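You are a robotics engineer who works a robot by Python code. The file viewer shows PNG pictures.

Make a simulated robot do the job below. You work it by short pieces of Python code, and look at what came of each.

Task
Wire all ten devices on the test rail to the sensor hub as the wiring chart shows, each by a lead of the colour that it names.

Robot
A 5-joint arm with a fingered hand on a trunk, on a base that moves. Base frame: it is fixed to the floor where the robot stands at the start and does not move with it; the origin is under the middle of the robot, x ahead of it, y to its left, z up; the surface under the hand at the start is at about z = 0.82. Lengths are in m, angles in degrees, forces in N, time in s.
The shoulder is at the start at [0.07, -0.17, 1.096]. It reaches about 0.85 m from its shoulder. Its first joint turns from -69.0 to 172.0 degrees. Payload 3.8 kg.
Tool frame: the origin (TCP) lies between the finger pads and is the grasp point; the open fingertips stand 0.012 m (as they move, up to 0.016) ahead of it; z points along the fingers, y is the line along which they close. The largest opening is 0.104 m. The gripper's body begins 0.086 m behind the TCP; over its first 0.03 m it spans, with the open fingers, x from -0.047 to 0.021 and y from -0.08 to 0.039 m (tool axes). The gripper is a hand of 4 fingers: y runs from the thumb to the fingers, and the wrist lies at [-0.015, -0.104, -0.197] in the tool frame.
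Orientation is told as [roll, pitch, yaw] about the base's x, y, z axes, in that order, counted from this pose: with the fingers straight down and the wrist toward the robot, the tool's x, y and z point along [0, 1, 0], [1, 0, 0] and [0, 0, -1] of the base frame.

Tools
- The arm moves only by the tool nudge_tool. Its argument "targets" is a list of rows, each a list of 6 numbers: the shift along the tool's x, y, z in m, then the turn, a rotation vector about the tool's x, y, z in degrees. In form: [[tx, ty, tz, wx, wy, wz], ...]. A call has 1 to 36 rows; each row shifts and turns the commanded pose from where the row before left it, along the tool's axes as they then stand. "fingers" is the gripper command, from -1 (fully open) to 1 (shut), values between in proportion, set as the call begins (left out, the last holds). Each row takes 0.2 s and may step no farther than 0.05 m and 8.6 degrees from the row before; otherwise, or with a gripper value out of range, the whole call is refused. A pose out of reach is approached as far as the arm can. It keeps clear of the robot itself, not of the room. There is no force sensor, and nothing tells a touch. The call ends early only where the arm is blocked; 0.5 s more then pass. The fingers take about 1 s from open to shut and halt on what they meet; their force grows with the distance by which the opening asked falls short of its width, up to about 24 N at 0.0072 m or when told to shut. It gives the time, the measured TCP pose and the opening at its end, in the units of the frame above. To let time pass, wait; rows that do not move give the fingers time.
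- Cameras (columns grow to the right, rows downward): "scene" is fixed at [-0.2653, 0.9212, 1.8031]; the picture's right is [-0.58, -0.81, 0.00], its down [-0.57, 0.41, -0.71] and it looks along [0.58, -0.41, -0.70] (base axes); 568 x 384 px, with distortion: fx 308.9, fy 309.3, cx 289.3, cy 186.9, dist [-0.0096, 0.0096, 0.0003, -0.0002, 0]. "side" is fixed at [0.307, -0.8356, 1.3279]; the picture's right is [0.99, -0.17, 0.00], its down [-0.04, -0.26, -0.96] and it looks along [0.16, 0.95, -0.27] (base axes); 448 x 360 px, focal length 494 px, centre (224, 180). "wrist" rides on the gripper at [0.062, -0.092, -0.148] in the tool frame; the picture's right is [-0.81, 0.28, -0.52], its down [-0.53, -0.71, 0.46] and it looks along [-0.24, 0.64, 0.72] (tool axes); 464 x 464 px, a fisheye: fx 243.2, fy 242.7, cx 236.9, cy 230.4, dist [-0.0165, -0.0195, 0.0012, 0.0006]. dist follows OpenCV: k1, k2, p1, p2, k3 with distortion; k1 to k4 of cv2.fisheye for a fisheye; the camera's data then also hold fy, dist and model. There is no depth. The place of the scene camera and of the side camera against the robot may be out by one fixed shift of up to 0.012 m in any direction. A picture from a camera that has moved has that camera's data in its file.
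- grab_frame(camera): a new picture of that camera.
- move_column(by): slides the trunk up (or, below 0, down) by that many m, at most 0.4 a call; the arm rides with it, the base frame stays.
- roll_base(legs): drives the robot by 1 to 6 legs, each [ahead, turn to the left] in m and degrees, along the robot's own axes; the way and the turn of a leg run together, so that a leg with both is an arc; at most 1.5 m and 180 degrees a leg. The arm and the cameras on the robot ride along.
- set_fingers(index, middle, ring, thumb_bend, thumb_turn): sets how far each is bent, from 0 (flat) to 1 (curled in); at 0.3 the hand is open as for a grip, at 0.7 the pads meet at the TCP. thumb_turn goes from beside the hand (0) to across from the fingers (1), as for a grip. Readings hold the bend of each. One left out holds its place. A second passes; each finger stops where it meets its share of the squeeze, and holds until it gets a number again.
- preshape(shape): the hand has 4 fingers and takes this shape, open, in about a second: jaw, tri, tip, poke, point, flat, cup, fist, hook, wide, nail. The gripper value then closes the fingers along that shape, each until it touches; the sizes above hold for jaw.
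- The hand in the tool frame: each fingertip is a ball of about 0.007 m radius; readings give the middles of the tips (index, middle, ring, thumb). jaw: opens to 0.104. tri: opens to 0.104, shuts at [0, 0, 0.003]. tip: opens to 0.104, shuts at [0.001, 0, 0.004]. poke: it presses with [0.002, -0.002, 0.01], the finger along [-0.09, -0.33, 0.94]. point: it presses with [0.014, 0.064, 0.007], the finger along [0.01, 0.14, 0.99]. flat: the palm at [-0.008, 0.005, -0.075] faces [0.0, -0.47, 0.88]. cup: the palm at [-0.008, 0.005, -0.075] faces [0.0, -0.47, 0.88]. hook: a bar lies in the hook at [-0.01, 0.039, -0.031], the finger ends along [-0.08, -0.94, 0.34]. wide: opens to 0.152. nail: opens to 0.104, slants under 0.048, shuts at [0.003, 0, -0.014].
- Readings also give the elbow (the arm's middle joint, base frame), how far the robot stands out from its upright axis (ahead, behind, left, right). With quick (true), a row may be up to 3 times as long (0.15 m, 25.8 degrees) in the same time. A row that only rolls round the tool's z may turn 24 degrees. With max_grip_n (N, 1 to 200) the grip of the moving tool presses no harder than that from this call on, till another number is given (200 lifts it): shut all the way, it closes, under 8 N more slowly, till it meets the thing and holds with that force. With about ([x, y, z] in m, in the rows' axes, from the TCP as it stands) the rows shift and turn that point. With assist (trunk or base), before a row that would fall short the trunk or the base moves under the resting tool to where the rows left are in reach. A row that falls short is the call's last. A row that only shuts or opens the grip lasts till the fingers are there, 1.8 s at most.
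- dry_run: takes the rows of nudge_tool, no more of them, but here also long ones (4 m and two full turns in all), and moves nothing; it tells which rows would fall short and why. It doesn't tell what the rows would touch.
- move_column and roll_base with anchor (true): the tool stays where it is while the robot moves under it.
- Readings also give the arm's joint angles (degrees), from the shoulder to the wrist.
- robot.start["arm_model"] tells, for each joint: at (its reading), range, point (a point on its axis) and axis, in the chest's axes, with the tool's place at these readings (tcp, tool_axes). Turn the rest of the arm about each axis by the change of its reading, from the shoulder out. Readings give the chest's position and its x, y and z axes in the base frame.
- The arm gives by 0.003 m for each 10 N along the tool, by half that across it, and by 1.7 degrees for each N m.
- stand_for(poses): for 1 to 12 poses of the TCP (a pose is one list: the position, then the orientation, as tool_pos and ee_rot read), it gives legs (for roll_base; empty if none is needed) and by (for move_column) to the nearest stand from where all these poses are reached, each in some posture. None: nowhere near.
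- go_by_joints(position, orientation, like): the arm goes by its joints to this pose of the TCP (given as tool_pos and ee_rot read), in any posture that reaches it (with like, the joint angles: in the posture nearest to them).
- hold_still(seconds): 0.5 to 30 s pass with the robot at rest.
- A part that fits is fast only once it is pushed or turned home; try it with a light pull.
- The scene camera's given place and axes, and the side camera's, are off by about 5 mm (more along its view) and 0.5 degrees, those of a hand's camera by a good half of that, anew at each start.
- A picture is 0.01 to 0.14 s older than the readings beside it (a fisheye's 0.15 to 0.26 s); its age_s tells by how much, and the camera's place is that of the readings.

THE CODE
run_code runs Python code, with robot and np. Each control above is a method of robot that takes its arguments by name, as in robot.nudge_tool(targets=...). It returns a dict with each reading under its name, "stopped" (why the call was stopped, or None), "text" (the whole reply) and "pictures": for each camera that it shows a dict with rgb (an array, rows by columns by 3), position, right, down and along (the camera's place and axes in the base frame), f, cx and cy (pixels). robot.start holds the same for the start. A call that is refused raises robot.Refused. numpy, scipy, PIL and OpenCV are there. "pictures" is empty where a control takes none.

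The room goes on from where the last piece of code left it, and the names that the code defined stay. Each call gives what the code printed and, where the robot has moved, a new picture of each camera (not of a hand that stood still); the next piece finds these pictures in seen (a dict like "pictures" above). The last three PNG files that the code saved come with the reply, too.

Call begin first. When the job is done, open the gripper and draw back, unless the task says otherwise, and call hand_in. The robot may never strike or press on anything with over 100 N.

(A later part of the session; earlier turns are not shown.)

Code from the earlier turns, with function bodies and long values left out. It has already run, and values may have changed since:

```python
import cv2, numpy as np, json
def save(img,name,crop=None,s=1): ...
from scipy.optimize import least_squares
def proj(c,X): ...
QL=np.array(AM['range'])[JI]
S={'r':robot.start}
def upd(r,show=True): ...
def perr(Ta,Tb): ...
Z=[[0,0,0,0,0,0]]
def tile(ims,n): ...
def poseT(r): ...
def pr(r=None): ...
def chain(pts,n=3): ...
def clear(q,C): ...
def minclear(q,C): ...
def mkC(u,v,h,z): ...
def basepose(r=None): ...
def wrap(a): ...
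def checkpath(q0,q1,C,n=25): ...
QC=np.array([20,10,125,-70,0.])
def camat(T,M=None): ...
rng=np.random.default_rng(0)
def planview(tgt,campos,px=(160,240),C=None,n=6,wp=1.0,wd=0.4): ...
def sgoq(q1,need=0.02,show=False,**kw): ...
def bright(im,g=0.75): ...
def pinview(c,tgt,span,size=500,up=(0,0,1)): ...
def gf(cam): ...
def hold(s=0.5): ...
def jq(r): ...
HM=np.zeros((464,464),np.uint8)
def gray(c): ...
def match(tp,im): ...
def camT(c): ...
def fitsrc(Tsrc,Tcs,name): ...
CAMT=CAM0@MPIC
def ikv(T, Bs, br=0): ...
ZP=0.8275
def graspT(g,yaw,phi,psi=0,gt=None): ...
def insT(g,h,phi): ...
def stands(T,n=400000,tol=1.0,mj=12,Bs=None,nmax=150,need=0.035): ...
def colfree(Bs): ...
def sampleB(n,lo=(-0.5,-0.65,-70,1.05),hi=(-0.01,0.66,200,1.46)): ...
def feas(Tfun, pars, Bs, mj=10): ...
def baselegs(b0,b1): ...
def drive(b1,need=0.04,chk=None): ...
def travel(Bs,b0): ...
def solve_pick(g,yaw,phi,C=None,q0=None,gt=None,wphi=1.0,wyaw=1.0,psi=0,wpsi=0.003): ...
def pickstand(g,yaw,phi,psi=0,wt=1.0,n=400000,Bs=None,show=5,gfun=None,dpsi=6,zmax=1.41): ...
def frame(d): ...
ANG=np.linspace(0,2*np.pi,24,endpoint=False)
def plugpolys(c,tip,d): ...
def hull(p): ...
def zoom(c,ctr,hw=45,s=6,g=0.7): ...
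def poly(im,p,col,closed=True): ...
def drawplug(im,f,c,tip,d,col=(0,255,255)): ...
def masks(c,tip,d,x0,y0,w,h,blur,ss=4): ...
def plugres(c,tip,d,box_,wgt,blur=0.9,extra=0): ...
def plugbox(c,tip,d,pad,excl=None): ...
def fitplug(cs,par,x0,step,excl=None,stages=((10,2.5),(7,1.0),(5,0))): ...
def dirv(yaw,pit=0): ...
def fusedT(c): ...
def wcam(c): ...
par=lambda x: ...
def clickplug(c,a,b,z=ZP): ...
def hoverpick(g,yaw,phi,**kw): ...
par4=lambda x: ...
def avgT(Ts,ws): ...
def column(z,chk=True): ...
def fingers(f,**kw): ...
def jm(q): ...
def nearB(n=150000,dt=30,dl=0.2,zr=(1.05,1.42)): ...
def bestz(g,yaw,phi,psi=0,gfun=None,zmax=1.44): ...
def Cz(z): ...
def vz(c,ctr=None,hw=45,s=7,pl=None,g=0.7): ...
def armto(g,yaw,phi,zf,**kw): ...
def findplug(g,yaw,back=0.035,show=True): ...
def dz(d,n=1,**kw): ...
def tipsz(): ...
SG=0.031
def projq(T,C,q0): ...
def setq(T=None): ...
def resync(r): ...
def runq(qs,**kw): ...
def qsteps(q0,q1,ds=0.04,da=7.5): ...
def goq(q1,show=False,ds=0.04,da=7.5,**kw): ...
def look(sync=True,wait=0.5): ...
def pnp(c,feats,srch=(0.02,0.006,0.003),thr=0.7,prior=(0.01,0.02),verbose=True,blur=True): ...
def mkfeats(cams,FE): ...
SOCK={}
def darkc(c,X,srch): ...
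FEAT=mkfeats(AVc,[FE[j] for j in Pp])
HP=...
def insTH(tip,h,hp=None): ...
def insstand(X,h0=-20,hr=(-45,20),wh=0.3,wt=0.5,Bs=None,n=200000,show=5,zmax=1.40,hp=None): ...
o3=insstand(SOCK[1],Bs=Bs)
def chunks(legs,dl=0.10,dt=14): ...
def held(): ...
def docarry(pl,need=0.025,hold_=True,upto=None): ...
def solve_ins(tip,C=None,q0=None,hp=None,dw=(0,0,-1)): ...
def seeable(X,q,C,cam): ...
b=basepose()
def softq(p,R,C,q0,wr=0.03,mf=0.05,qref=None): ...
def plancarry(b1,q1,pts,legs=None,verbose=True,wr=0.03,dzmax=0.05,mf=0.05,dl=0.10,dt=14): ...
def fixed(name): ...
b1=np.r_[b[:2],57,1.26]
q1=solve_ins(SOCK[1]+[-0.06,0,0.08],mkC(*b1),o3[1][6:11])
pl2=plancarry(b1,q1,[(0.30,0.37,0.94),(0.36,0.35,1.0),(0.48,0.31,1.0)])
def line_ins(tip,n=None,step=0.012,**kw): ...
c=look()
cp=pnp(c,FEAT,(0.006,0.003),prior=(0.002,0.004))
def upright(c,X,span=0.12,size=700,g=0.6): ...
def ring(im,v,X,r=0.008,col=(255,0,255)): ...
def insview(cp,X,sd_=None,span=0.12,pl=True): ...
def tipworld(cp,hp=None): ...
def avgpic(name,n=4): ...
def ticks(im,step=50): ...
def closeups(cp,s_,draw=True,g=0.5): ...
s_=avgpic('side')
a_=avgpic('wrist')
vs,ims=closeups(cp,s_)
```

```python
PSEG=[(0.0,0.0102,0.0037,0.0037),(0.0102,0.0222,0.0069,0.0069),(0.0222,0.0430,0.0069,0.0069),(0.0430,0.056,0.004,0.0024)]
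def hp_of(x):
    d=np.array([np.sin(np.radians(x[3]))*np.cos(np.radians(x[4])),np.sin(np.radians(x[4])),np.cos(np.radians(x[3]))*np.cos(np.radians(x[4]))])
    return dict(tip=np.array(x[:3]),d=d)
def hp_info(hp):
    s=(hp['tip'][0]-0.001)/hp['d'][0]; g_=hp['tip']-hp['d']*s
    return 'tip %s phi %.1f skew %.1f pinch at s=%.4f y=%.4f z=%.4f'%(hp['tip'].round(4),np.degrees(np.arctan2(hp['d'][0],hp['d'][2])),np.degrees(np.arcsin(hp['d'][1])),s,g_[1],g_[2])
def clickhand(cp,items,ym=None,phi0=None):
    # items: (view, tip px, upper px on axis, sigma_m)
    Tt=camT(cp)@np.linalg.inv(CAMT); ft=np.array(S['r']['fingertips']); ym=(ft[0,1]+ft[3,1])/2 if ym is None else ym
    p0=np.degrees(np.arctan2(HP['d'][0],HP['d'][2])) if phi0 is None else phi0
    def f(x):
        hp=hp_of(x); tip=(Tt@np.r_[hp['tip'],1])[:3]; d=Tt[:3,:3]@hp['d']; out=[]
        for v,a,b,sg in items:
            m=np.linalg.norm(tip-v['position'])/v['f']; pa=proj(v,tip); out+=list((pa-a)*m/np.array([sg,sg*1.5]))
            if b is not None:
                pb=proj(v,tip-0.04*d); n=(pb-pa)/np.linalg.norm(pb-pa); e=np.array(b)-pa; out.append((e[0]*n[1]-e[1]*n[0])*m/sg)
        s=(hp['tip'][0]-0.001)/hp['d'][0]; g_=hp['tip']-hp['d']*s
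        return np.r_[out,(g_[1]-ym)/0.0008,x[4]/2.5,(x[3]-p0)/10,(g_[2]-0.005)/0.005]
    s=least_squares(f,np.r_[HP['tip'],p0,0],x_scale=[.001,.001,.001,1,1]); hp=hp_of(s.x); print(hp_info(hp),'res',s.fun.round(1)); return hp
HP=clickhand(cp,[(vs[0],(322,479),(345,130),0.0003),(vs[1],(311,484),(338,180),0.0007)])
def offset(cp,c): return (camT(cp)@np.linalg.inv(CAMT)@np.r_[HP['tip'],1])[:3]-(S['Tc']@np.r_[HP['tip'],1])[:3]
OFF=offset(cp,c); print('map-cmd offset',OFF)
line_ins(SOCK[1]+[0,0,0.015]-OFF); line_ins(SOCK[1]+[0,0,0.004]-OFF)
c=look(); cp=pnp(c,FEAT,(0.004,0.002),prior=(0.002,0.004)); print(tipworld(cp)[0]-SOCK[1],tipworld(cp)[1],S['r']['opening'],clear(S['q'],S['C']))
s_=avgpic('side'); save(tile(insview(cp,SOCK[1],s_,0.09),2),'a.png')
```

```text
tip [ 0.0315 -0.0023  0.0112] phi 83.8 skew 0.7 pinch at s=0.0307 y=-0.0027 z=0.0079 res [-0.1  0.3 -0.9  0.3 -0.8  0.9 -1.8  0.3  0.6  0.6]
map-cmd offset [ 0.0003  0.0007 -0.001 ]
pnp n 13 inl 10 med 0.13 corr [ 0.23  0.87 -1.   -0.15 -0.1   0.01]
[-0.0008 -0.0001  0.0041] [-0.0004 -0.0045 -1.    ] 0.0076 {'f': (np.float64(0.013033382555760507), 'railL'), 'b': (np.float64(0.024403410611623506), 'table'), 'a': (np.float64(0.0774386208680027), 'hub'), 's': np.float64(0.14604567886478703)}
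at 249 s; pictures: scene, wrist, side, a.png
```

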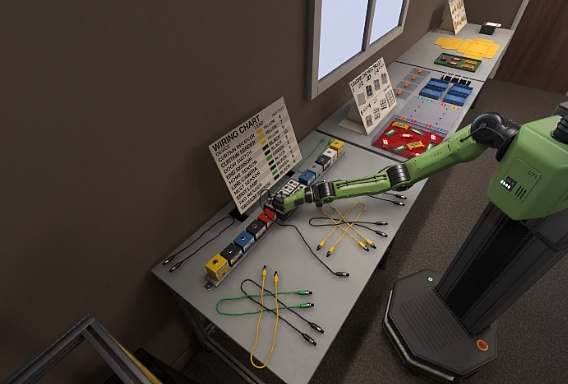

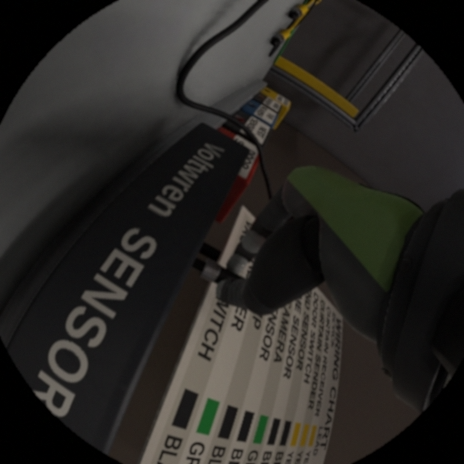

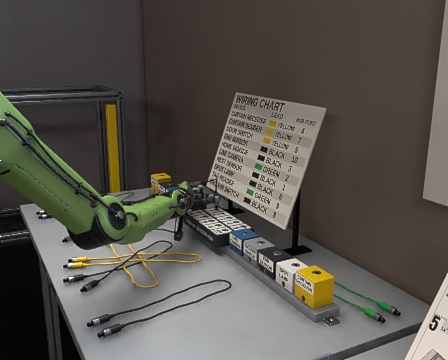

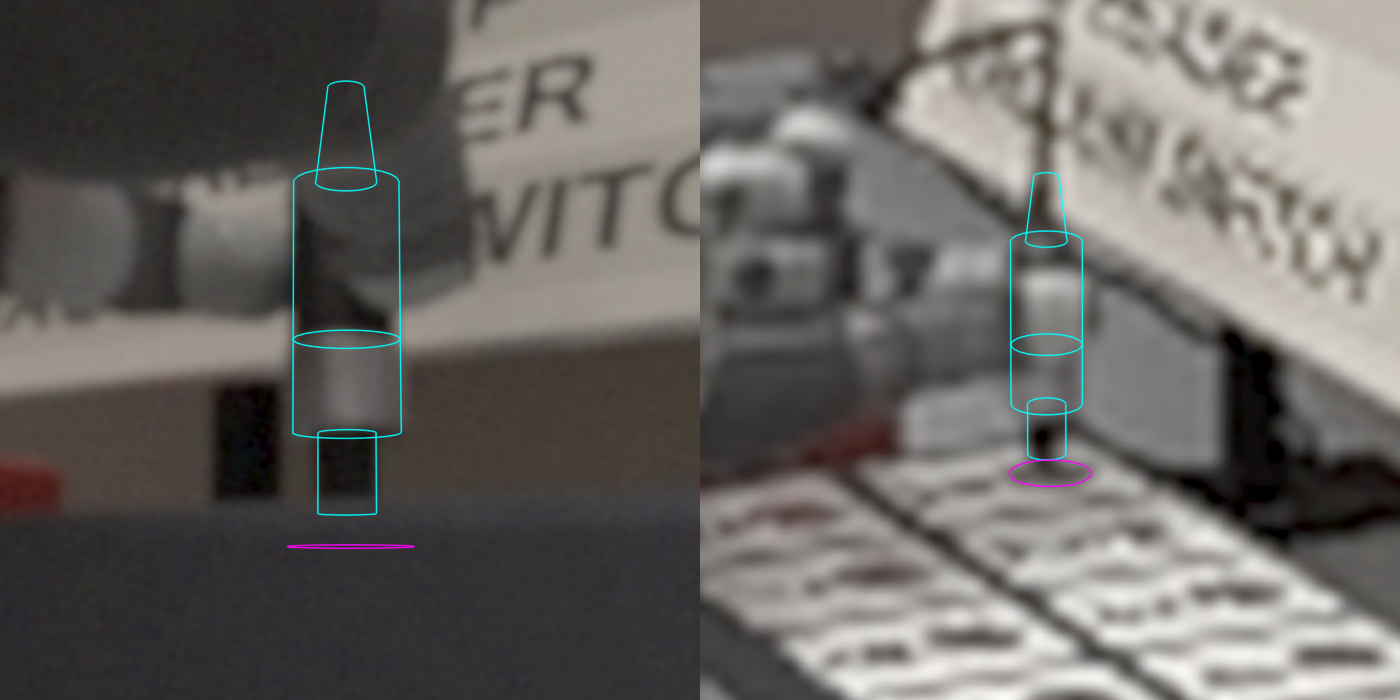

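```python
OFF=offset(cp,c)+[-0.0003,0.0003,0]; X=SOCK[1]
def tipmeas(): return (poseT(S['r'])@np.r_[HP['tip'],1])[:3]
ims=[]
b0_=tipmeas()-(S['Tc']@np.r_[HP['tip'],1])[:3]
for h_ in (0.003,0.001,-0.001,-0.003,-0.005,-0.007):
    r=line_ins(X+[0,0,h_]-OFF); hold(0.5); lag=(tipmeas()-b0_-(X+[0,0,h_]-OFF))*1000
    print(h_,'lag',lag.round(1),S['r']['opening'],r['stopped'],S['r']['fingertips'][0],S['r']['fingertips'][3]); ims.append(vz(gf('wrist'),hw=35,s=6,g=0.5))
    if lag[2]>2.2 or r['stopped']: break
save(tile(ims,3),'a.png'); s_=avgpic('side'); save(upright(s_,X+[0,0,0.02],0.14)['rgb'],'b.png')
```

```text
0.003 lag [2.4 0.1 0.8] 0.0077 None [0.0014, 0.01, 0.0037] [-0.0004, -0.0128, 0.0027]
0.001 lag [ 1.4 -0.4  0.4] 0.0077 None [0.0014, 0.01, 0.0037] [-0.0004, -0.0128, 0.0027]
-0.001 lag [1.9 0.3 1.1] 0.0002 None [0.002, 0.0057, 0.0042] [0.0001, -0.0094, 0.0031]
-0.003 lag [ 3.4  1.2 -0.3] 0.0002 None [0.0031, 0.0032, 0.0035] [-0.0002, -0.0065, 0.0038]
-0.005 lag [ 1.9 -0.2  0.1] 0.0002 None [0.0031, 0.0032, 0.0035] [-0.0002, -0.0065, 0.0038]
-0.007 lag [ 2.5 -1.   0. ] 0.0002 None [0.0031, 0.0032, 0.0035] [-0.0002, -0.0065, 0.0038]
at 256 s; pictures: scene, wrist, side, a.png, b.png
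```

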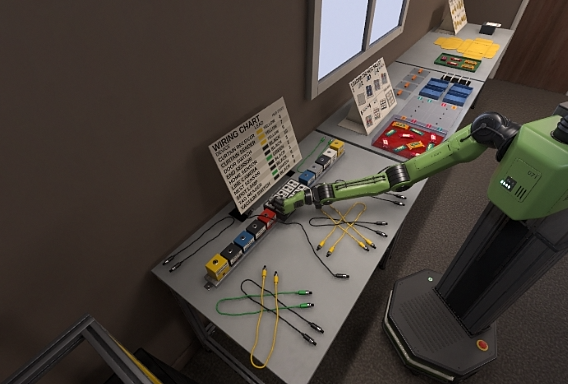

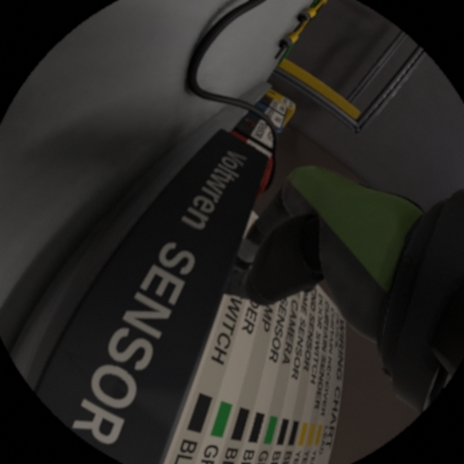

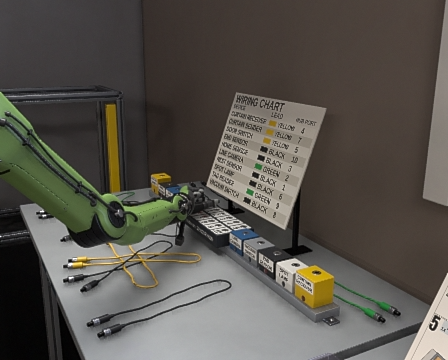

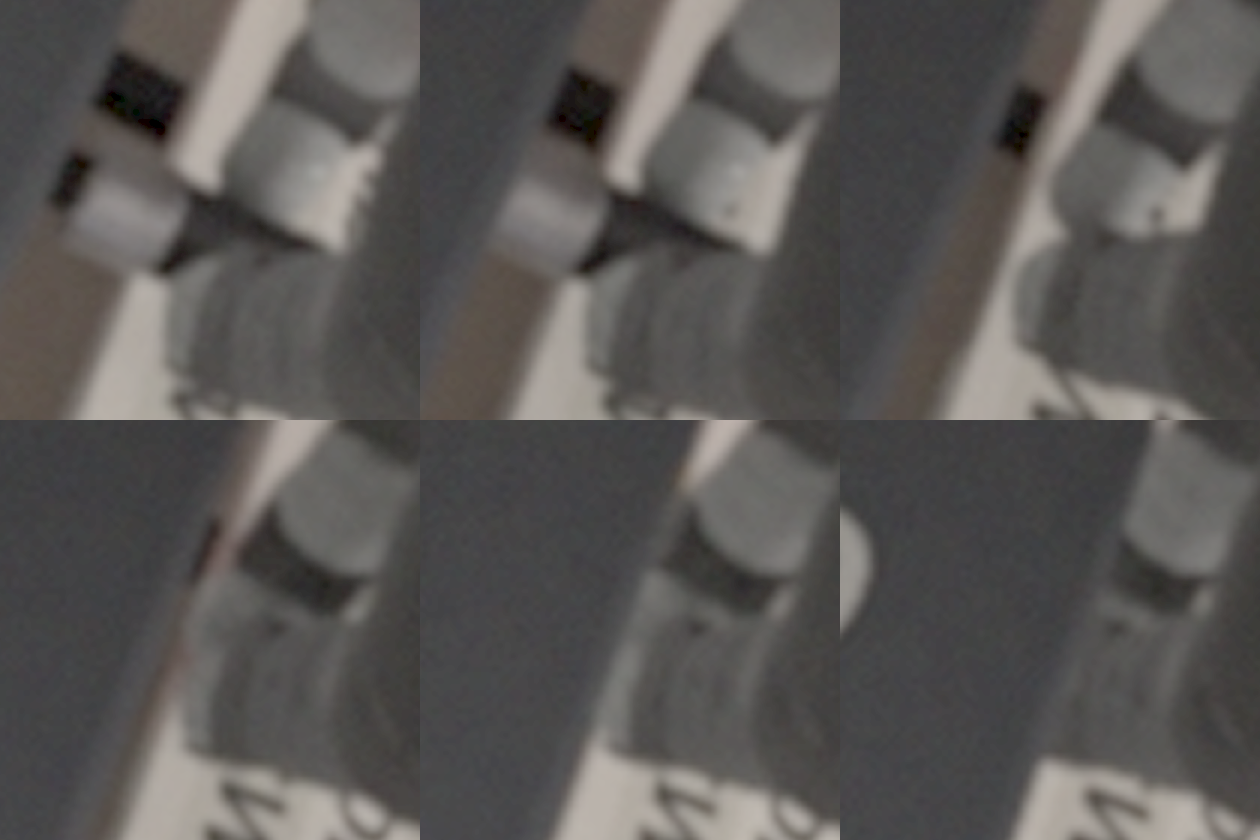

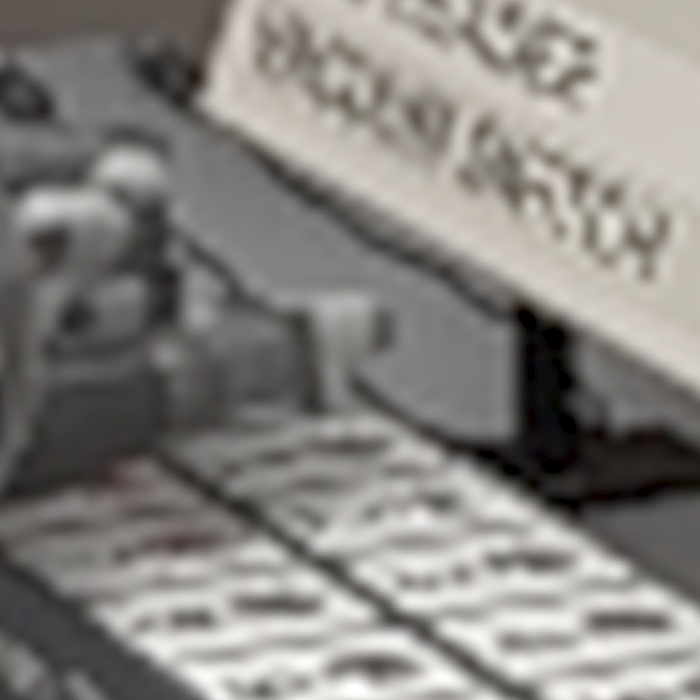

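```python
line_ins(X+[0,0,0.04]-OFF); line_ins(X+[-0.08,0,0.08]-OFF); fingers(0.45)
q=planview((0.66,0.32,0.84),(0.53,0.22,1.12),(140,230)); sgoq(q); c=look()
save(bright(c['rgb']),'a.png',None,2); save(fixed('scene')['rgb'],'b.png',(170,140,380,300),5)
```

```text
open 0.0263 tips [[0.0002, 0.0218, 0.0038], [-0.0081, -0.0042, -0.0479]] [-0.0003, -0.0219, 0.0027]
view q [ 82.  25.   7. -52. -63.] cost 11.3 cam [0.507  0.2539 1.1277] px [142. 218.] clr 0.030
at 264 s; pictures: scene, wrist, side, a.png, b.png
```

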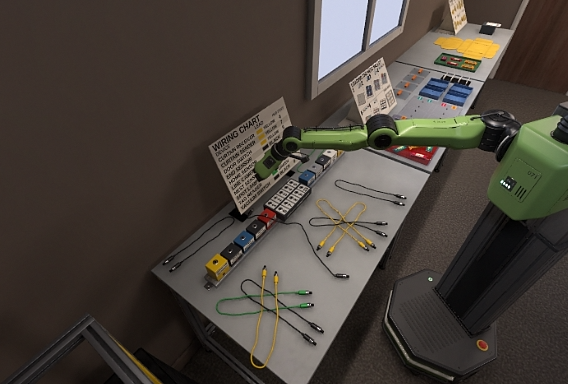

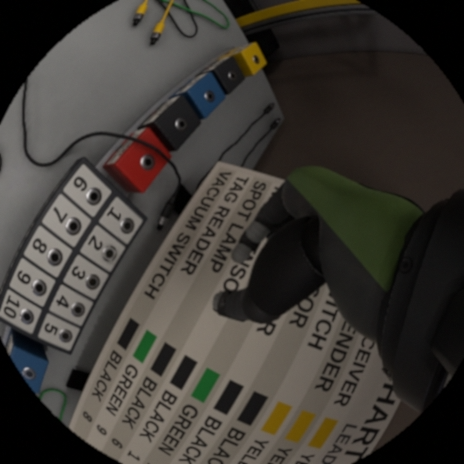

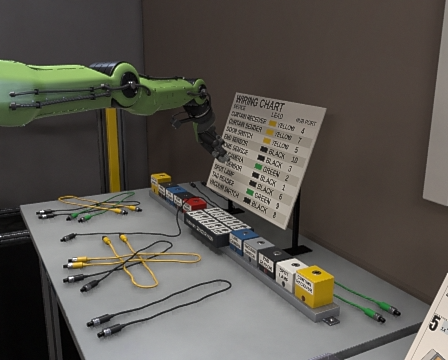

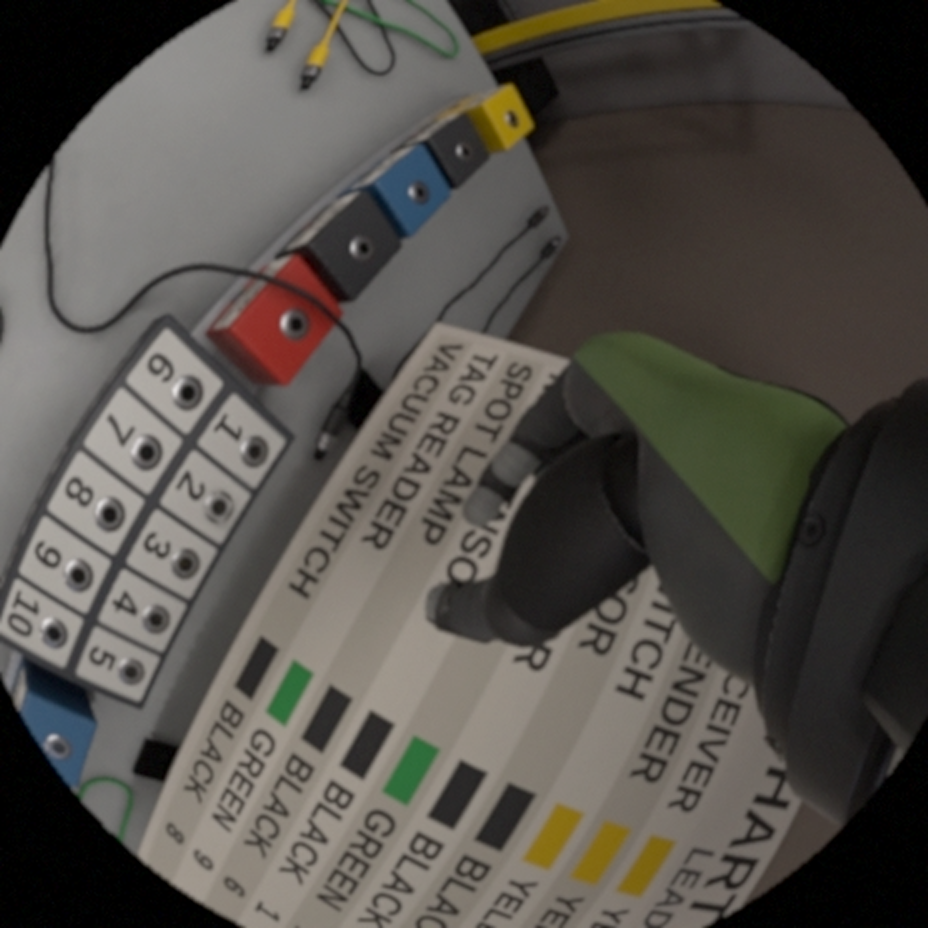

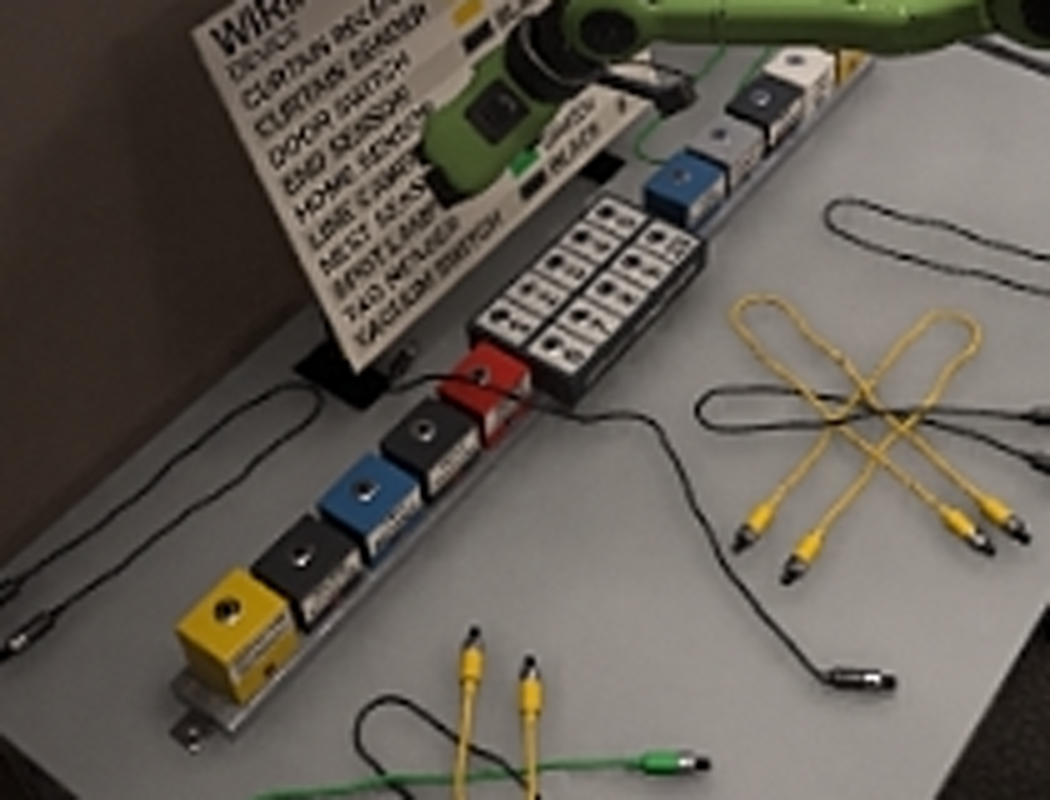

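```python
GT=np.array([0.0005,0,0.0035])
def tunestand(g,yaw,phi,psi=0,wt=1.0,dt=35,dl=0.15,show=3,gfun=None):
    b=basepose(); n=6000; B1=np.tile(b,(n,1)); B1[:,2]+=rng.uniform(-dt,dt,n); B1[:,3]=rng.uniform(1.05,1.42,n); B1=B1[colfree(B1)>0.05]
    return pickstand(g,yaw,phi,psi,wt,Bs=B1,dpsi=2,show=show,gfun=gfun)
gB=np.array([0.3205,0.3235,ZP]); yB=90
o=tunestand(gB,yB,70,-2)
```

```text
[[ -0.17  -0.04  83.45   1.26  -2.01 -13.64  43.35 113.67 -83.32 107.   -20.64   0.12   0.07]
 [ -0.17  -0.04  82.77   1.25  -2.03 -12.51  42.8  114.32 -84.34 105.55 -20.62   0.12   0.07]
 [ -0.17  -0.04  83.81   1.26  -2.07 -14.24  43.72 113.47 -82.93 107.79 -20.57   0.13   0.07]]
at 264 s; pictures: none, as the robot has not moved
```

```python
def sgoq(q1,need=0.02,show=False,**kw):
    q1=np.array(q1,float); q0=S['q'].copy(); C=S['C']
    need=min(need,minclear(q0,C)-0.003,minclear(q1,C)-0.003)
    if checkpath(q0,q1,C)>need: return goq(q1,show,**kw)
    best=None
    for k in range(200):
        qm=np.clip((q0+q1)/2+rng.normal(0,1,5)*[15,12,20,25,20]*(0.3+k/120),QL[:,0]+4,QL[:,1]-4)
        L=np.abs(qm-q0).sum()+np.abs(qm-q1).sum()
        if best is not None and L>best[0]: continue
        if checkpath(q0,qm,C,12)>need and checkpath(qm,q1,C,12)>need: best=(L,qm)
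    assert best is not None,'no path'
    goq(best[1],False,**kw); return goq(q1,show)
def gostand(b,z=None):
    b0=basepose()
    if np.linalg.norm(b0[:2]-b[:2])>0.008 or abs(wrap(b0[2]-b[2]))>0.5:
        if S['C'][2,3]<1.33: column(1.33)
        sgoq(QC,0.05); drive(b[:3])
def armto(g,yaw,phi,zf,q0=None,safe=False,**kw):
    q,T,e,cst=solve_pick(np.array(g,float),yaw,phi,C=Cz(zf),q0=S['q'] if q0 is None else q0,**kw)
    if cst>0.3 or abs(e[0])>6: print('armto q',q.round(1),'e',e.round(1),'cost %.2f'%cst)
    (sgoq(q,0.04) if safe else goq(q)); return e
def approach(g,yaw,phi,psi=-2,up=0.07):
    zf,q0=bestz(g,yaw,phi,psi); zt=min(zf+up,1.485)
    if zt>S['C'][2,3]: column(zt)
    armto(g-0.035*dirv(yaw),yaw,phi,zf,q0,safe=True); column(zf+0.04,False)
    return zf
gostand(o[0][:3]); PHI=70
zf=approach(gB,yB,PHI); g,yaw=findplug(gB,yB)
e=armto(g,yaw,PHI,zf); print(e); column(zf+0.008,False); c=look()
def planar_shift(c0,c1,ctr,hw=22):
    x,y=int(ctr[0]),int(ctr[1]); d,s=match(gray(c0)[y-hw:y+hw,x-hw:x+hw],gray(c1)[y-hw-14:y+hw+14,x-hw-14:x+hw+14]); return d
c0=c; ctr=proj(c,g+0.022*dirv(yaw)); T=S['Tc'].copy(); T[2,3]-=0.001; per=proj(camat(T,CAMT),g+0.022*dirv(yaw))-proj(camat(S['Tc'],CAMT),g+0.022*dirv(yaw)); print(per)
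for k in range(1,10):
    armto(g-[0,0,0.001*k],yaw,PHI,zf+0.0)  if False else None
    q,_,_,_=solve_pick(g+[0,0,0.008-0.001*k],yaw,PHI,q0=S['q']); runq([q]); c=look(False)
    d=planar_shift(c0,c,ctr,12); print(k,'cmd tips z %.4f'%((S['Tc']@np.r_[GT,1])[2]),'read',tipsz()[[0,3]],'moved mm %.2f'%(d@per/(per@per)))
    if k-d@per/(per@per)>2.5: break
```

```text
legs [[0.0, 26.483]] clear 0.084 free 0.041 end [-0.1656 -0.0382 83.4461]
t 270.7 stop None tcp [0.1174 0.5345 1.1485] open 0.0264 q [ 20.    9.9 125.4 -70.3  -0.3] chest [-0.1659 -0.039   1.3293] hd 83.46
z 1.254 psi -2.0 [-13.  43. 114. -84. 107.]
plug [ 0.3233  0.3195 94.5515] rms 9.0
[-3.8056 -0.0001 -0.0001]
[ 0.151  -0.6646]
1 cmd tips z 0.8345 read [0.8356 0.8337] moved mm 1.08
2 cmd tips z 0.8335 read [0.8344 0.8325] moved mm 2.04
3 cmd tips z 0.8325 read [0.8343 0.8324] moved mm 2.11
4 cmd tips z 0.8315 read [0.8316 0.8299] moved mm 3.50
5 cmd tips z 0.8305 read [0.8317 0.83  ] moved mm 3.37
6 cmd tips z 0.8295 read [0.8313 0.8301] moved mm 7.71
7 cmd tips z 0.8285 read [0.8307 0.8292] moved mm 7.60
8 cmd tips z 0.8275 read [0.8313 0.8299] moved mm 10.03
  cmd-tool off [ 4.2229 -2.122  -3.8865 -0.096  -0.0506 -0.1939]
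9 cmd tips z 0.8265 read [0.8311 0.8304] moved mm 11.28
at 288 s; pictures: scene, wrist, side, p.png
```

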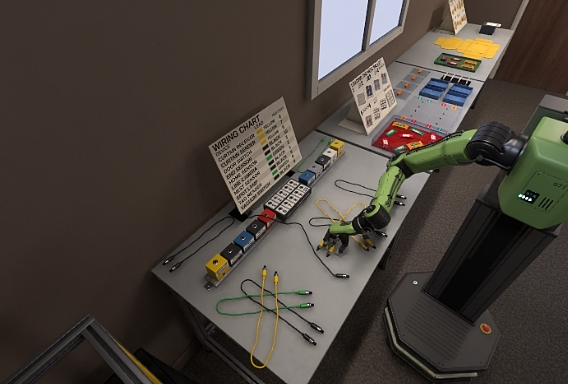

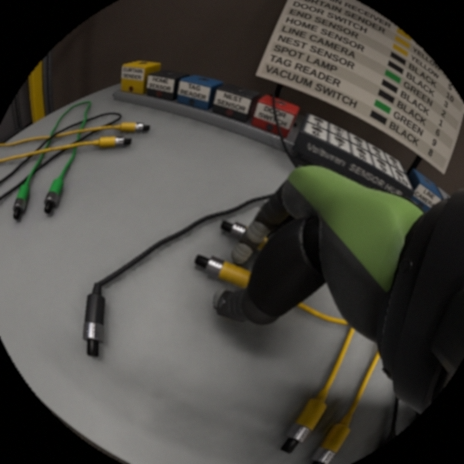

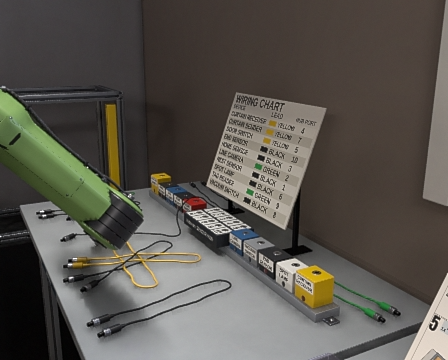

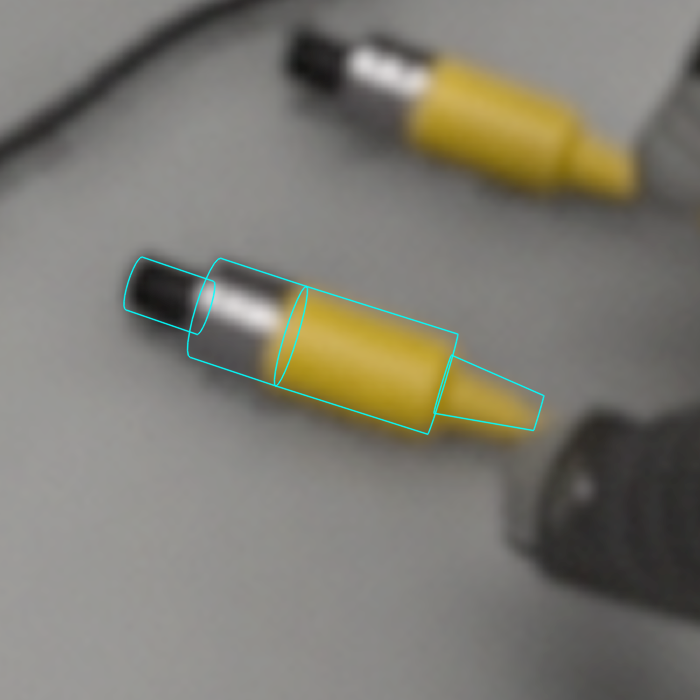

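```python
def mv(g,yaw,phi,n=1,**kw):
    qs=[]; q=S['q']; p0=(S['Tc']@np.r_[GT,1])[:3]
    for k in range(1,n+1):
        qn,_,e,_=solve_pick(p0+(np.array(g)-p0)*k/n,yaw,phi,q0=q); qs+=qsteps(q,qn); q=qn
    runq(qs,**kw); return e
ZC=0.8295
mv(g+[0,0,0.012],yaw,PHI,2); c=look()
x,e=fitplug([c],par,[g[0],g[1],yaw],[0.0004,0.0004,1.5],None,stages=((4,0),)); print(x,g,yaw)
print(mv([g[0],g[1],ZC],yaw,PHI,3)); hold(); print(tipsz())
ims=[]
def rep(tag=''):
    r=S['r']; print(tag,r['time'],r['opening'],r['fingertips'][0],r['fingertips'][3]); ims.append(vz(gf('wrist'),hw=32,s=6))
fingers(1.0,max_grip_n=5); hold(1); rep('5N table')
mv([g[0],g[1],ZC+0.008],yaw,PHI,2); hold(1); rep('5N up')
for F in (8,12,16,20,30):
    robot.nudge_tool(targets=Z,fingers=1.0,max_grip_n=F); hold(3); rep(F)
    if not held(): break
if held(): hold(10); rep('later')
save(tile(ims,4),'a.png')
```

```text
[ 0.3245  0.3205 96.7603] [0.3233 0.3195 0.8275] 94.55149213412537
[-3.2798 -0.     -0.0001]
[0.8317 0.8758 0.8765 0.8303]
open 0.0062 tips [[0.001, 0.0103, 0.0052], [-0.0083, -0.0029, -0.0521]] [0.0014, -0.0153, 0.0034]
5N table 293.4 0.0044 [0.001, 0.0087, 0.0055] [0.0012, -0.0147, 0.0042]
5N up 295.2 0.0049 [0.0012, 0.0105, 0.005] [0.0, -0.0152, 0.0033]
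8 298.4 0.0049 [0.0012, 0.0105, 0.005] [0.001, -0.0151, 0.0032]
12 302.0 0.0069 [0.0006, 0.0089, 0.004] [0.001, -0.0151, 0.0032]
16 305.7 0.0051 [0.001, 0.0087, 0.0048] [-0.0007, -0.015, 0.0036]
20 309.2 0.005 [0.0021, 0.0087, 0.0044] [0.0012, -0.0152, 0.0039]
30 312.5 0.0049 [0.0011, 0.0093, 0.0039] [0.0003, -0.0139, 0.0028]
later 322.5 0.0054 [0.0011, 0.0093, 0.0039] [0.0003, -0.0139, 0.0028]
at 323 s; pictures: scene, wrist, side, a.png
```

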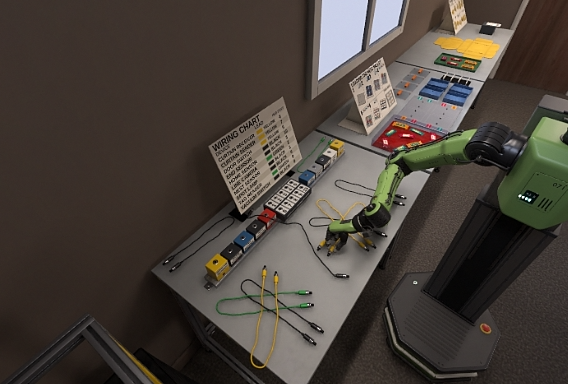

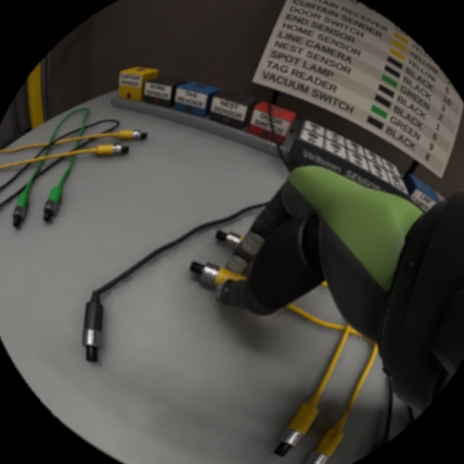

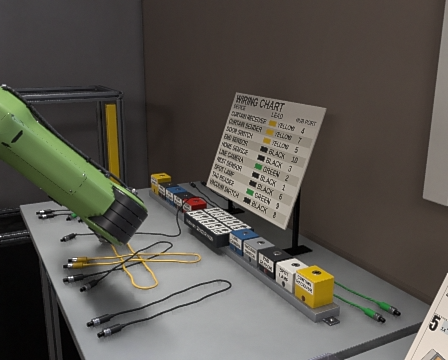

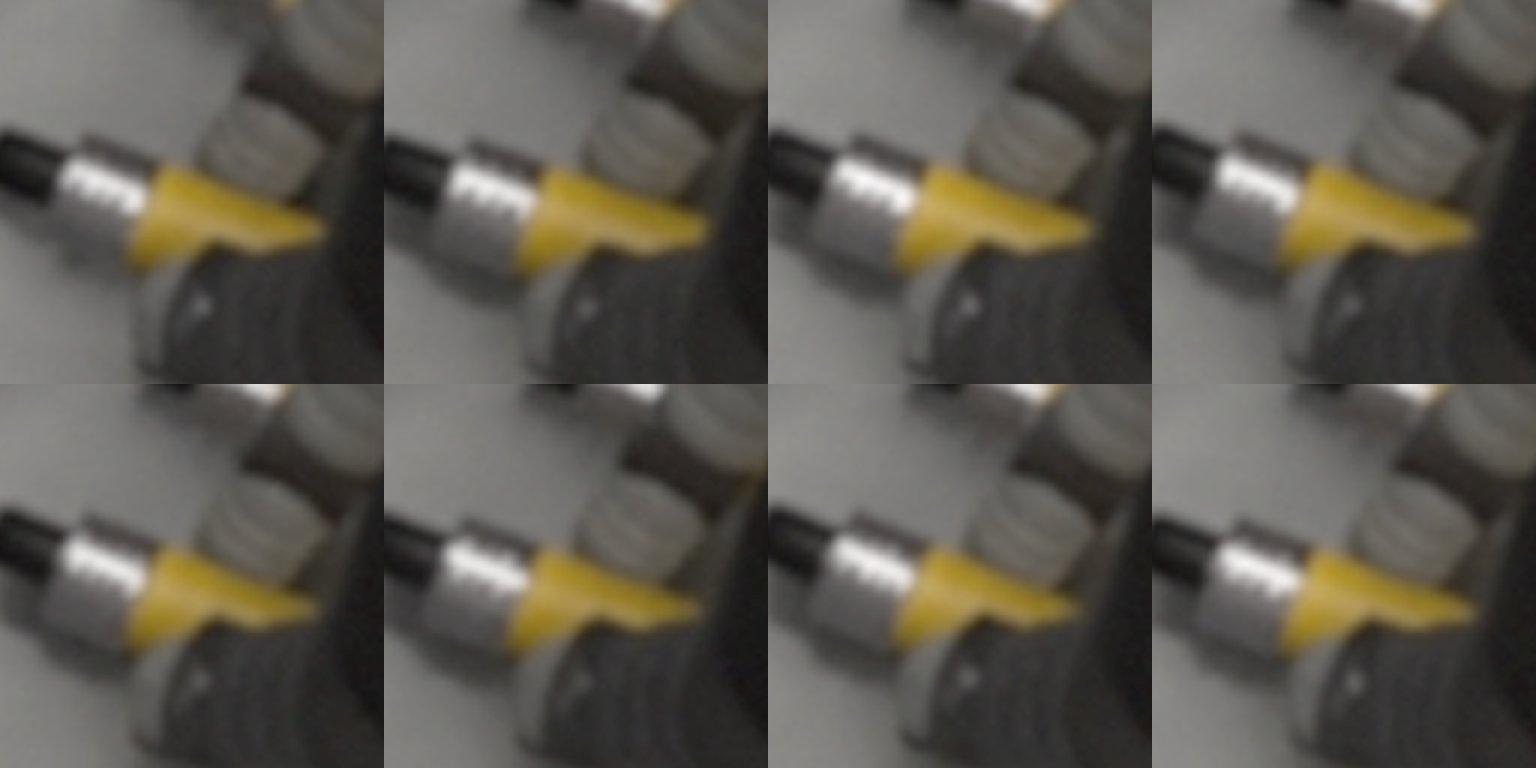

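```python
def sethp(phi,s=None,y=-0.0025,z=0.0065):
    global HP
    d=np.array([np.sin(np.radians(phi)),0,np.cos(np.radians(phi))]); HP=dict(tip=np.array([0.001,y,z])+(SG if s is None else s)*d,d=d)
def handmask(c):
    Tt=camT(c)@np.linalg.inv(CAMT); m=np.zeros((464,464),np.uint8); ft=np.array(S['r']['fingertips'])
    th=chain([np.r_[ft[3],0.0078],np.r_[ft[3]+[0,-0.012,-0.019],0.0095],(0,-0.035,-0.058,0.012),(0,-0.028,-0.095,0.015)],6)
    ix=chain([np.r_[ft[0]+[0,0.002,0],0.0075],np.r_[ft[0]+[0,0.012,-0.014],0.009]],4)
    for p in np.vstack([th,ix]):
        X=(Tt@np.r_[p[:3],1])[:3]; uv=proj(c,X); cv2.circle(m,tuple(int(round(a*16)) for a in uv),int(16*(243*p[3]/np.linalg.norm(X-c['position'])+0.5)),1,-1,8,4)
    cv2.fillPoly(m,[np.array([(246,250),(300,200),(330,300),(255,315)])],1); return m
def fithand(c,ym=None,show=True,stages=((6,1.0),(4,0))):
    Tt=camT(c)@np.linalg.inv(CAMT); ft=np.array(S['r']['fingertips']); ym=(ft[0,1]+ft[3,1])/2 if ym is None else ym
    def hpx(x):
        d=np.array([np.sin(np.radians(x[2])),0,np.cos(np.radians(x[2]))]); return dict(tip=np.array([0.001,ym,x[1]])+x[0]*d,d=d)
    def pw(x):
        h=hpx(x); return (Tt@np.r_[h['tip'],1])[:3],Tt[:3,:3]@h['d']
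    s=(HP['tip'][0]-0.001)/HP['d'][0]; x0=[s,(HP['tip']-s*HP['d'])[2],np.degrees(np.arctan2(HP['d'][0],HP['d'][2]))]
    m=handmask(c); x,e=fitplug([c],pw,x0,[0.0003,0.0004,1.5],m,stages=stages); hp=hpx(x); print('hand fit',hp_info(hp),'rms %.1f'%e)
    im,f,_=zoom(c,(215,272),36,8,0.6); drawplug(im,f,c,*pw(x))
    for k in cv2.findContours(m,cv2.RETR_EXTERNAL,cv2.CHAIN_APPROX_NONE)[0]: poly(im,f(k.reshape(-1,2)),(255,0,255))
    return hp,im
sethp(PHI); c=look(); hp,im=fithand(c); HP=hp; save(im,'a.png')
def instune(X,h0=0,dt=70,**kw):
    b=basepose(); n=5000; B1=np.tile(b,(n,1)); B1[:,2]+=rng.uniform(-dt,dt,n); B1[:,3]=rng.uniform(1.15,1.42,n); B1=B1[colfree(B1)>0.05]
    return insstand(X,h0=h0,hr=(h0-25,h0+25),Bs=B1,**kw)
oi=instune(SOCK[4],h0=-5,show=3)
column(S['C'][2,3]+0.05,False)
b1=oi[0][:4].copy(); b1[3]+=0.03; q1=solve_ins(SOCK[4]+[-0.06,0,0.08],mkC(*b1),oi[0][6:11])
pl=plancarry(b1,q1,[(0.34,0.31,0.93),(0.40,0.27,0.99),(0.50,0.20,0.99)])
```

```text
hand fit tip [ 0.0285 -0.0023  0.0181] phi 70.5 skew 0.0 pinch at s=0.0292 y=-0.0023 z=0.0084 rms 7.4
[[ -0.17  -0.04  50.6    1.29  -5.01  -1.12  21.54  25.65  64.37 -14.95 -53.28 -28.34   0.1    0.03]
 [ -0.17  -0.04  50.21   1.28  -5.18  -1.1   21.94  25.15  64.38 -15.24 -53.83 -28.29   0.1    0.03]
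 [ -0.17  -0.04  50.1    1.28  -5.24  -1.1   22.06  25.02  64.45 -15.38 -53.98 -28.28   0.1    0.03]]
0 [  0.   -10.94] z 1.31 [-13.  51. 120. -80.  84.] [0.33 0.34 0.95] [0.39 0.24 0.95] rot 5 d [-0.3  0.9 -0.2] clr 0.067
1 [  0.   -10.94] z 1.31 [ -4.  45. 118. -66.  33.] [0.38 0.32 0.99] [0.44 0.21 0.99] rot 12 d [-0.5  0.6 -0.6] clr 0.121
2 [  0.   -10.94] z 1.32 [  2.  32. 109. -45. -20.] [0.44 0.28 0.99] [0.49 0.16 0.99] rot 11 d [-0.3  0.3 -0.9] clr 0.113
steps 3 worst 0.067 last 0.097 dq [ 10.  -4. -18.  13. -30.] box [0.33 0.16 0.92] [0.49 0.34 0.99]
at 324 s; pictures: scene, wrist, side, a.png
```

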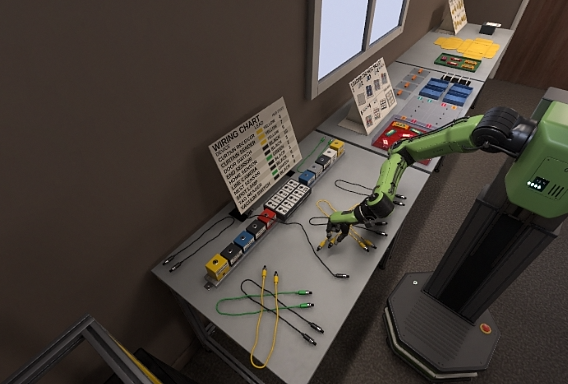

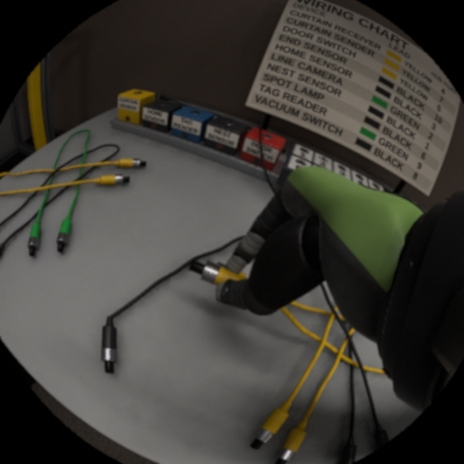

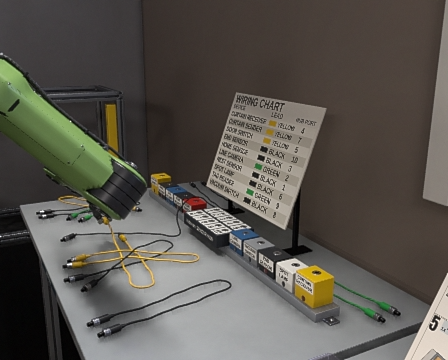

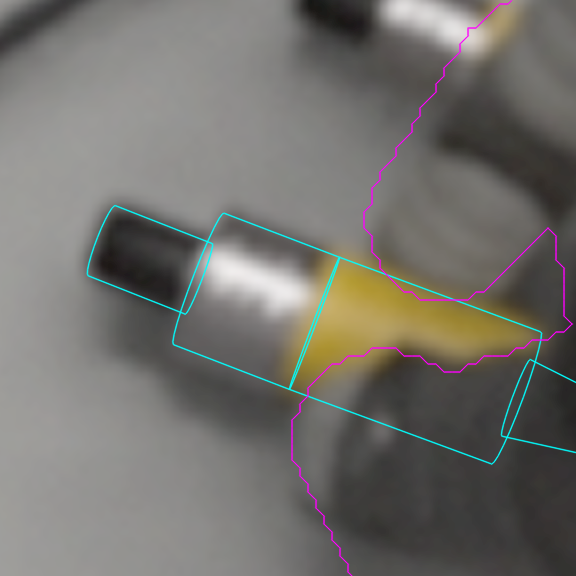

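```python
pl=plancarry(b1,q1,[(0.35,0.32,0.90),(0.45,0.30,0.93),(0.50,0.24,0.97)],dt=8)
ok=docarry(pl,0.03); c=look(); save(fixed('scene')['rgb'],'b.png',(200,140,420,300),5)
```

```text
0 [ 0.   -6.56] z 1.31 [-12.  47. 111. -75.  92.] [0.35 0.35 0.91] [0.39 0.28 0.91] rot 2 d [-0.2  1.  -0.1] clr 0.061
1 [ 0.   -6.56] z 1.31 [ -4.  42. 106. -66.  61.] [0.38 0.34 0.92] [0.42 0.28 0.92] rot 10 d [-0.4  0.9 -0.3] clr 0.073
2 [ 0.   -6.56] z 1.31 [  4.  35. 101. -55.  29.] [0.42 0.33 0.93] [0.46 0.27 0.93] rot 15 d [-0.5  0.7 -0.5] clr 0.079
3 [ 0.   -6.56] z 1.31 [  7.  29.  99. -46.  -3.] [0.45 0.31 0.94] [0.48 0.24 0.94] rot 15 d [-0.5  0.5 -0.8] clr 0.080
4 [ 0.   -6.56] z 1.32 [  9.  22.  97. -37. -34.] [0.47 0.29 0.96] [0.51 0.21 0.96] rot 12 d [-0.2  0.2 -0.9] clr 0.082
steps 5 worst 0.061 last 0.083 dq [  3.   6.  -6.   5. -15.] box [0.33 0.21 0.9 ] [0.51 0.35 0.96]
LOST 0.0002
at 336 s; pictures: scene, wrist, side, b.png
```

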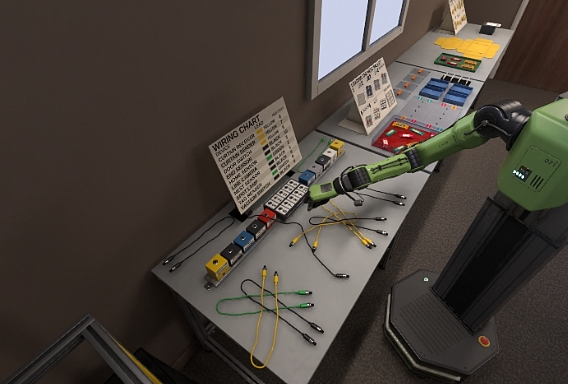

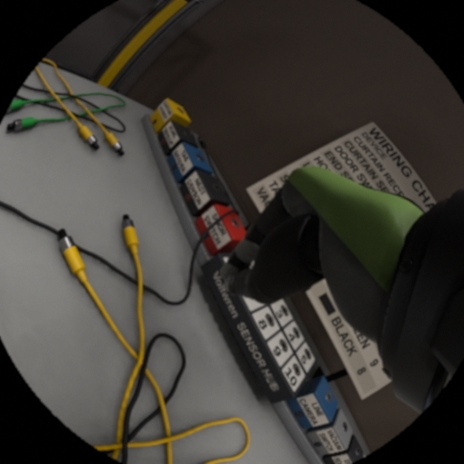

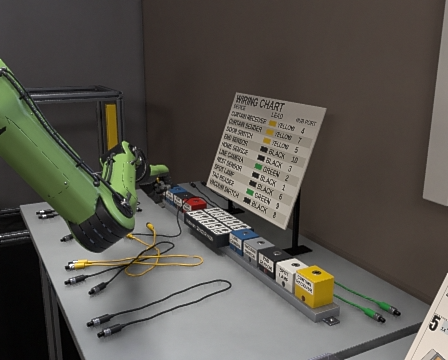

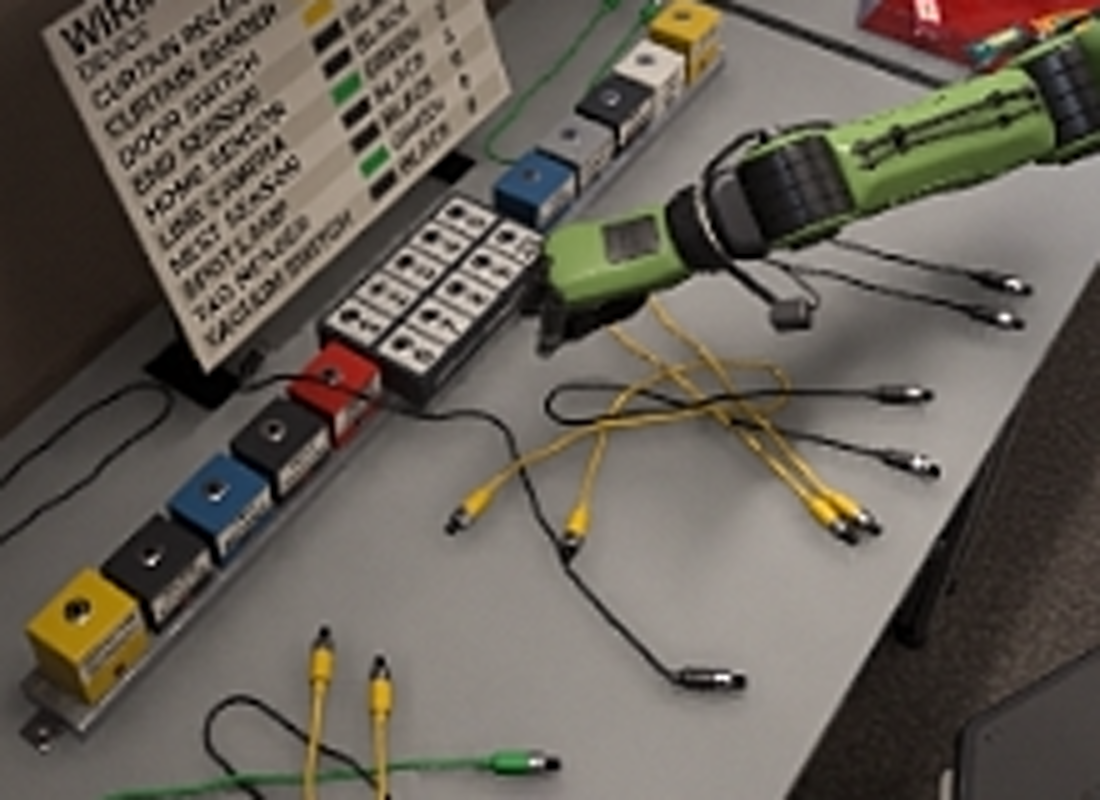

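```python
fingers(0.45,max_grip_n=5)
x=clickplug(c,(126,215),(138,258)); x,e=fitplug([c],par,x,[0.0004,0.0004,1.5],HM); print(x,e)
g=np.array([x[0],x[1],ZP]); yaw=x[2]; PHI=85; GT=np.array([0.002,0,-0.011])
o=tunestand(g,yaw,PHI,0)
if not len(o): o=pickstand(g,yaw,PHI,0,dpsi=2)
```

```text
open 0.0263 tips [[0.0005, 0.0212, 0.0036], [-0.0085, -0.0027, -0.0464]] [-0.001, -0.0222, 0.0035]
[ 0.4592  0.3644 88.2364] 10.683664261965436
[[ -0.17  -0.04  80.04   1.29   0.08  18.36  36.    67.58 -73.56  75.6  -20.97   0.14   0.05]
 [ -0.17  -0.04  81.99   1.32   0.12  16.87  36.31  62.32 -68.2   77.99 -20.96   0.14   0.05]
 [ -0.17  -0.04  79.13   1.27  -0.05  19.26  35.96  70.46 -76.62  74.34 -20.96   0.14   0.05]]
at 337 s; pictures: scene, wrist, side
```

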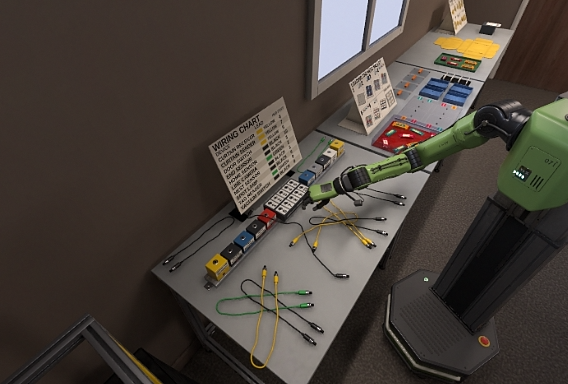

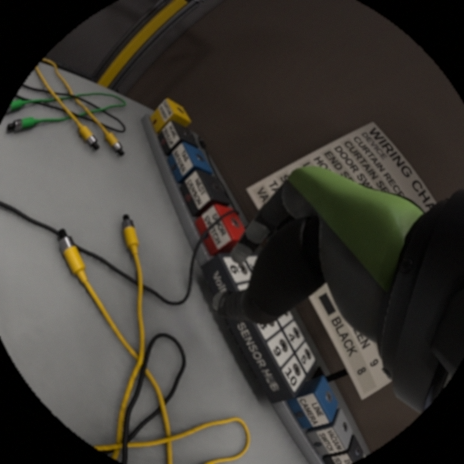

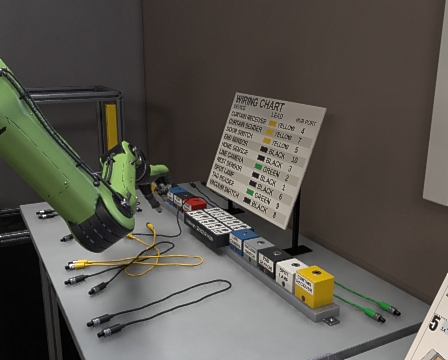

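```python
gostand(o[0][:3]); upd(robot.preshape(shape='nail'),False); fingers(0.45)
GT=np.array([0.002,0,0.0]); zf=approach(g,yaw,PHI,0); g,yaw=findplug(g,yaw)
ft=np.array(S['r']['fingertips']); GT=np.array([0.002,0,-0.014]); 
zf,q0=bestz(g,yaw,PHI,0); print(armto(g,yaw,PHI,zf)); column(zf+0.012,False); c=look()
for k in range(1,13):
    mv(g+[0,0,0.012-0.001*k],yaw,PHI); hold(); T=poseT(S['r']); print(k,'cmd %.4f'%((S['Tc']@np.r_[GT,1])[2]),'read',tipsz()[[0,3]],perr(S['Tc'],T)[:3].round(1))
    if perr(S['Tc'],T)[2]>1.8: break
save(vz(look(False)),'a.png')
```

```text
legs [[0.0, 16.209]] clear 0.084 free 0.041 end [-0.1664 -0.038  80.0447]
t 342.5 stop None tcp [0.1505 0.5197 1.1465] open 0.0263 q [ 20.1   9.9 125.  -70.2  -0.1] chest [-0.166  -0.0382  1.3291] hd 80.18
open 0.0281 tips [[0.0023, 0.0215, -0.0128], [-0.0085, -0.0027, -0.0464]] [0.0019, -0.0209, -0.0159]
z 1.302 psi 0.1 [ 18.  36.  67. -73.  76.]
plug [ 0.4588  0.3642 88.2605] rms 6.2
z 1.286 psi 0.0 [ 18.  36.  68. -73.  76.]
[ 0.0227 -0.      0.    ]
1 cmd 0.8385 read [0.8409 0.8424] [-0.9  0.3  2. ]
at 356 s; pictures: scene, wrist, side, p.png, a.png
```

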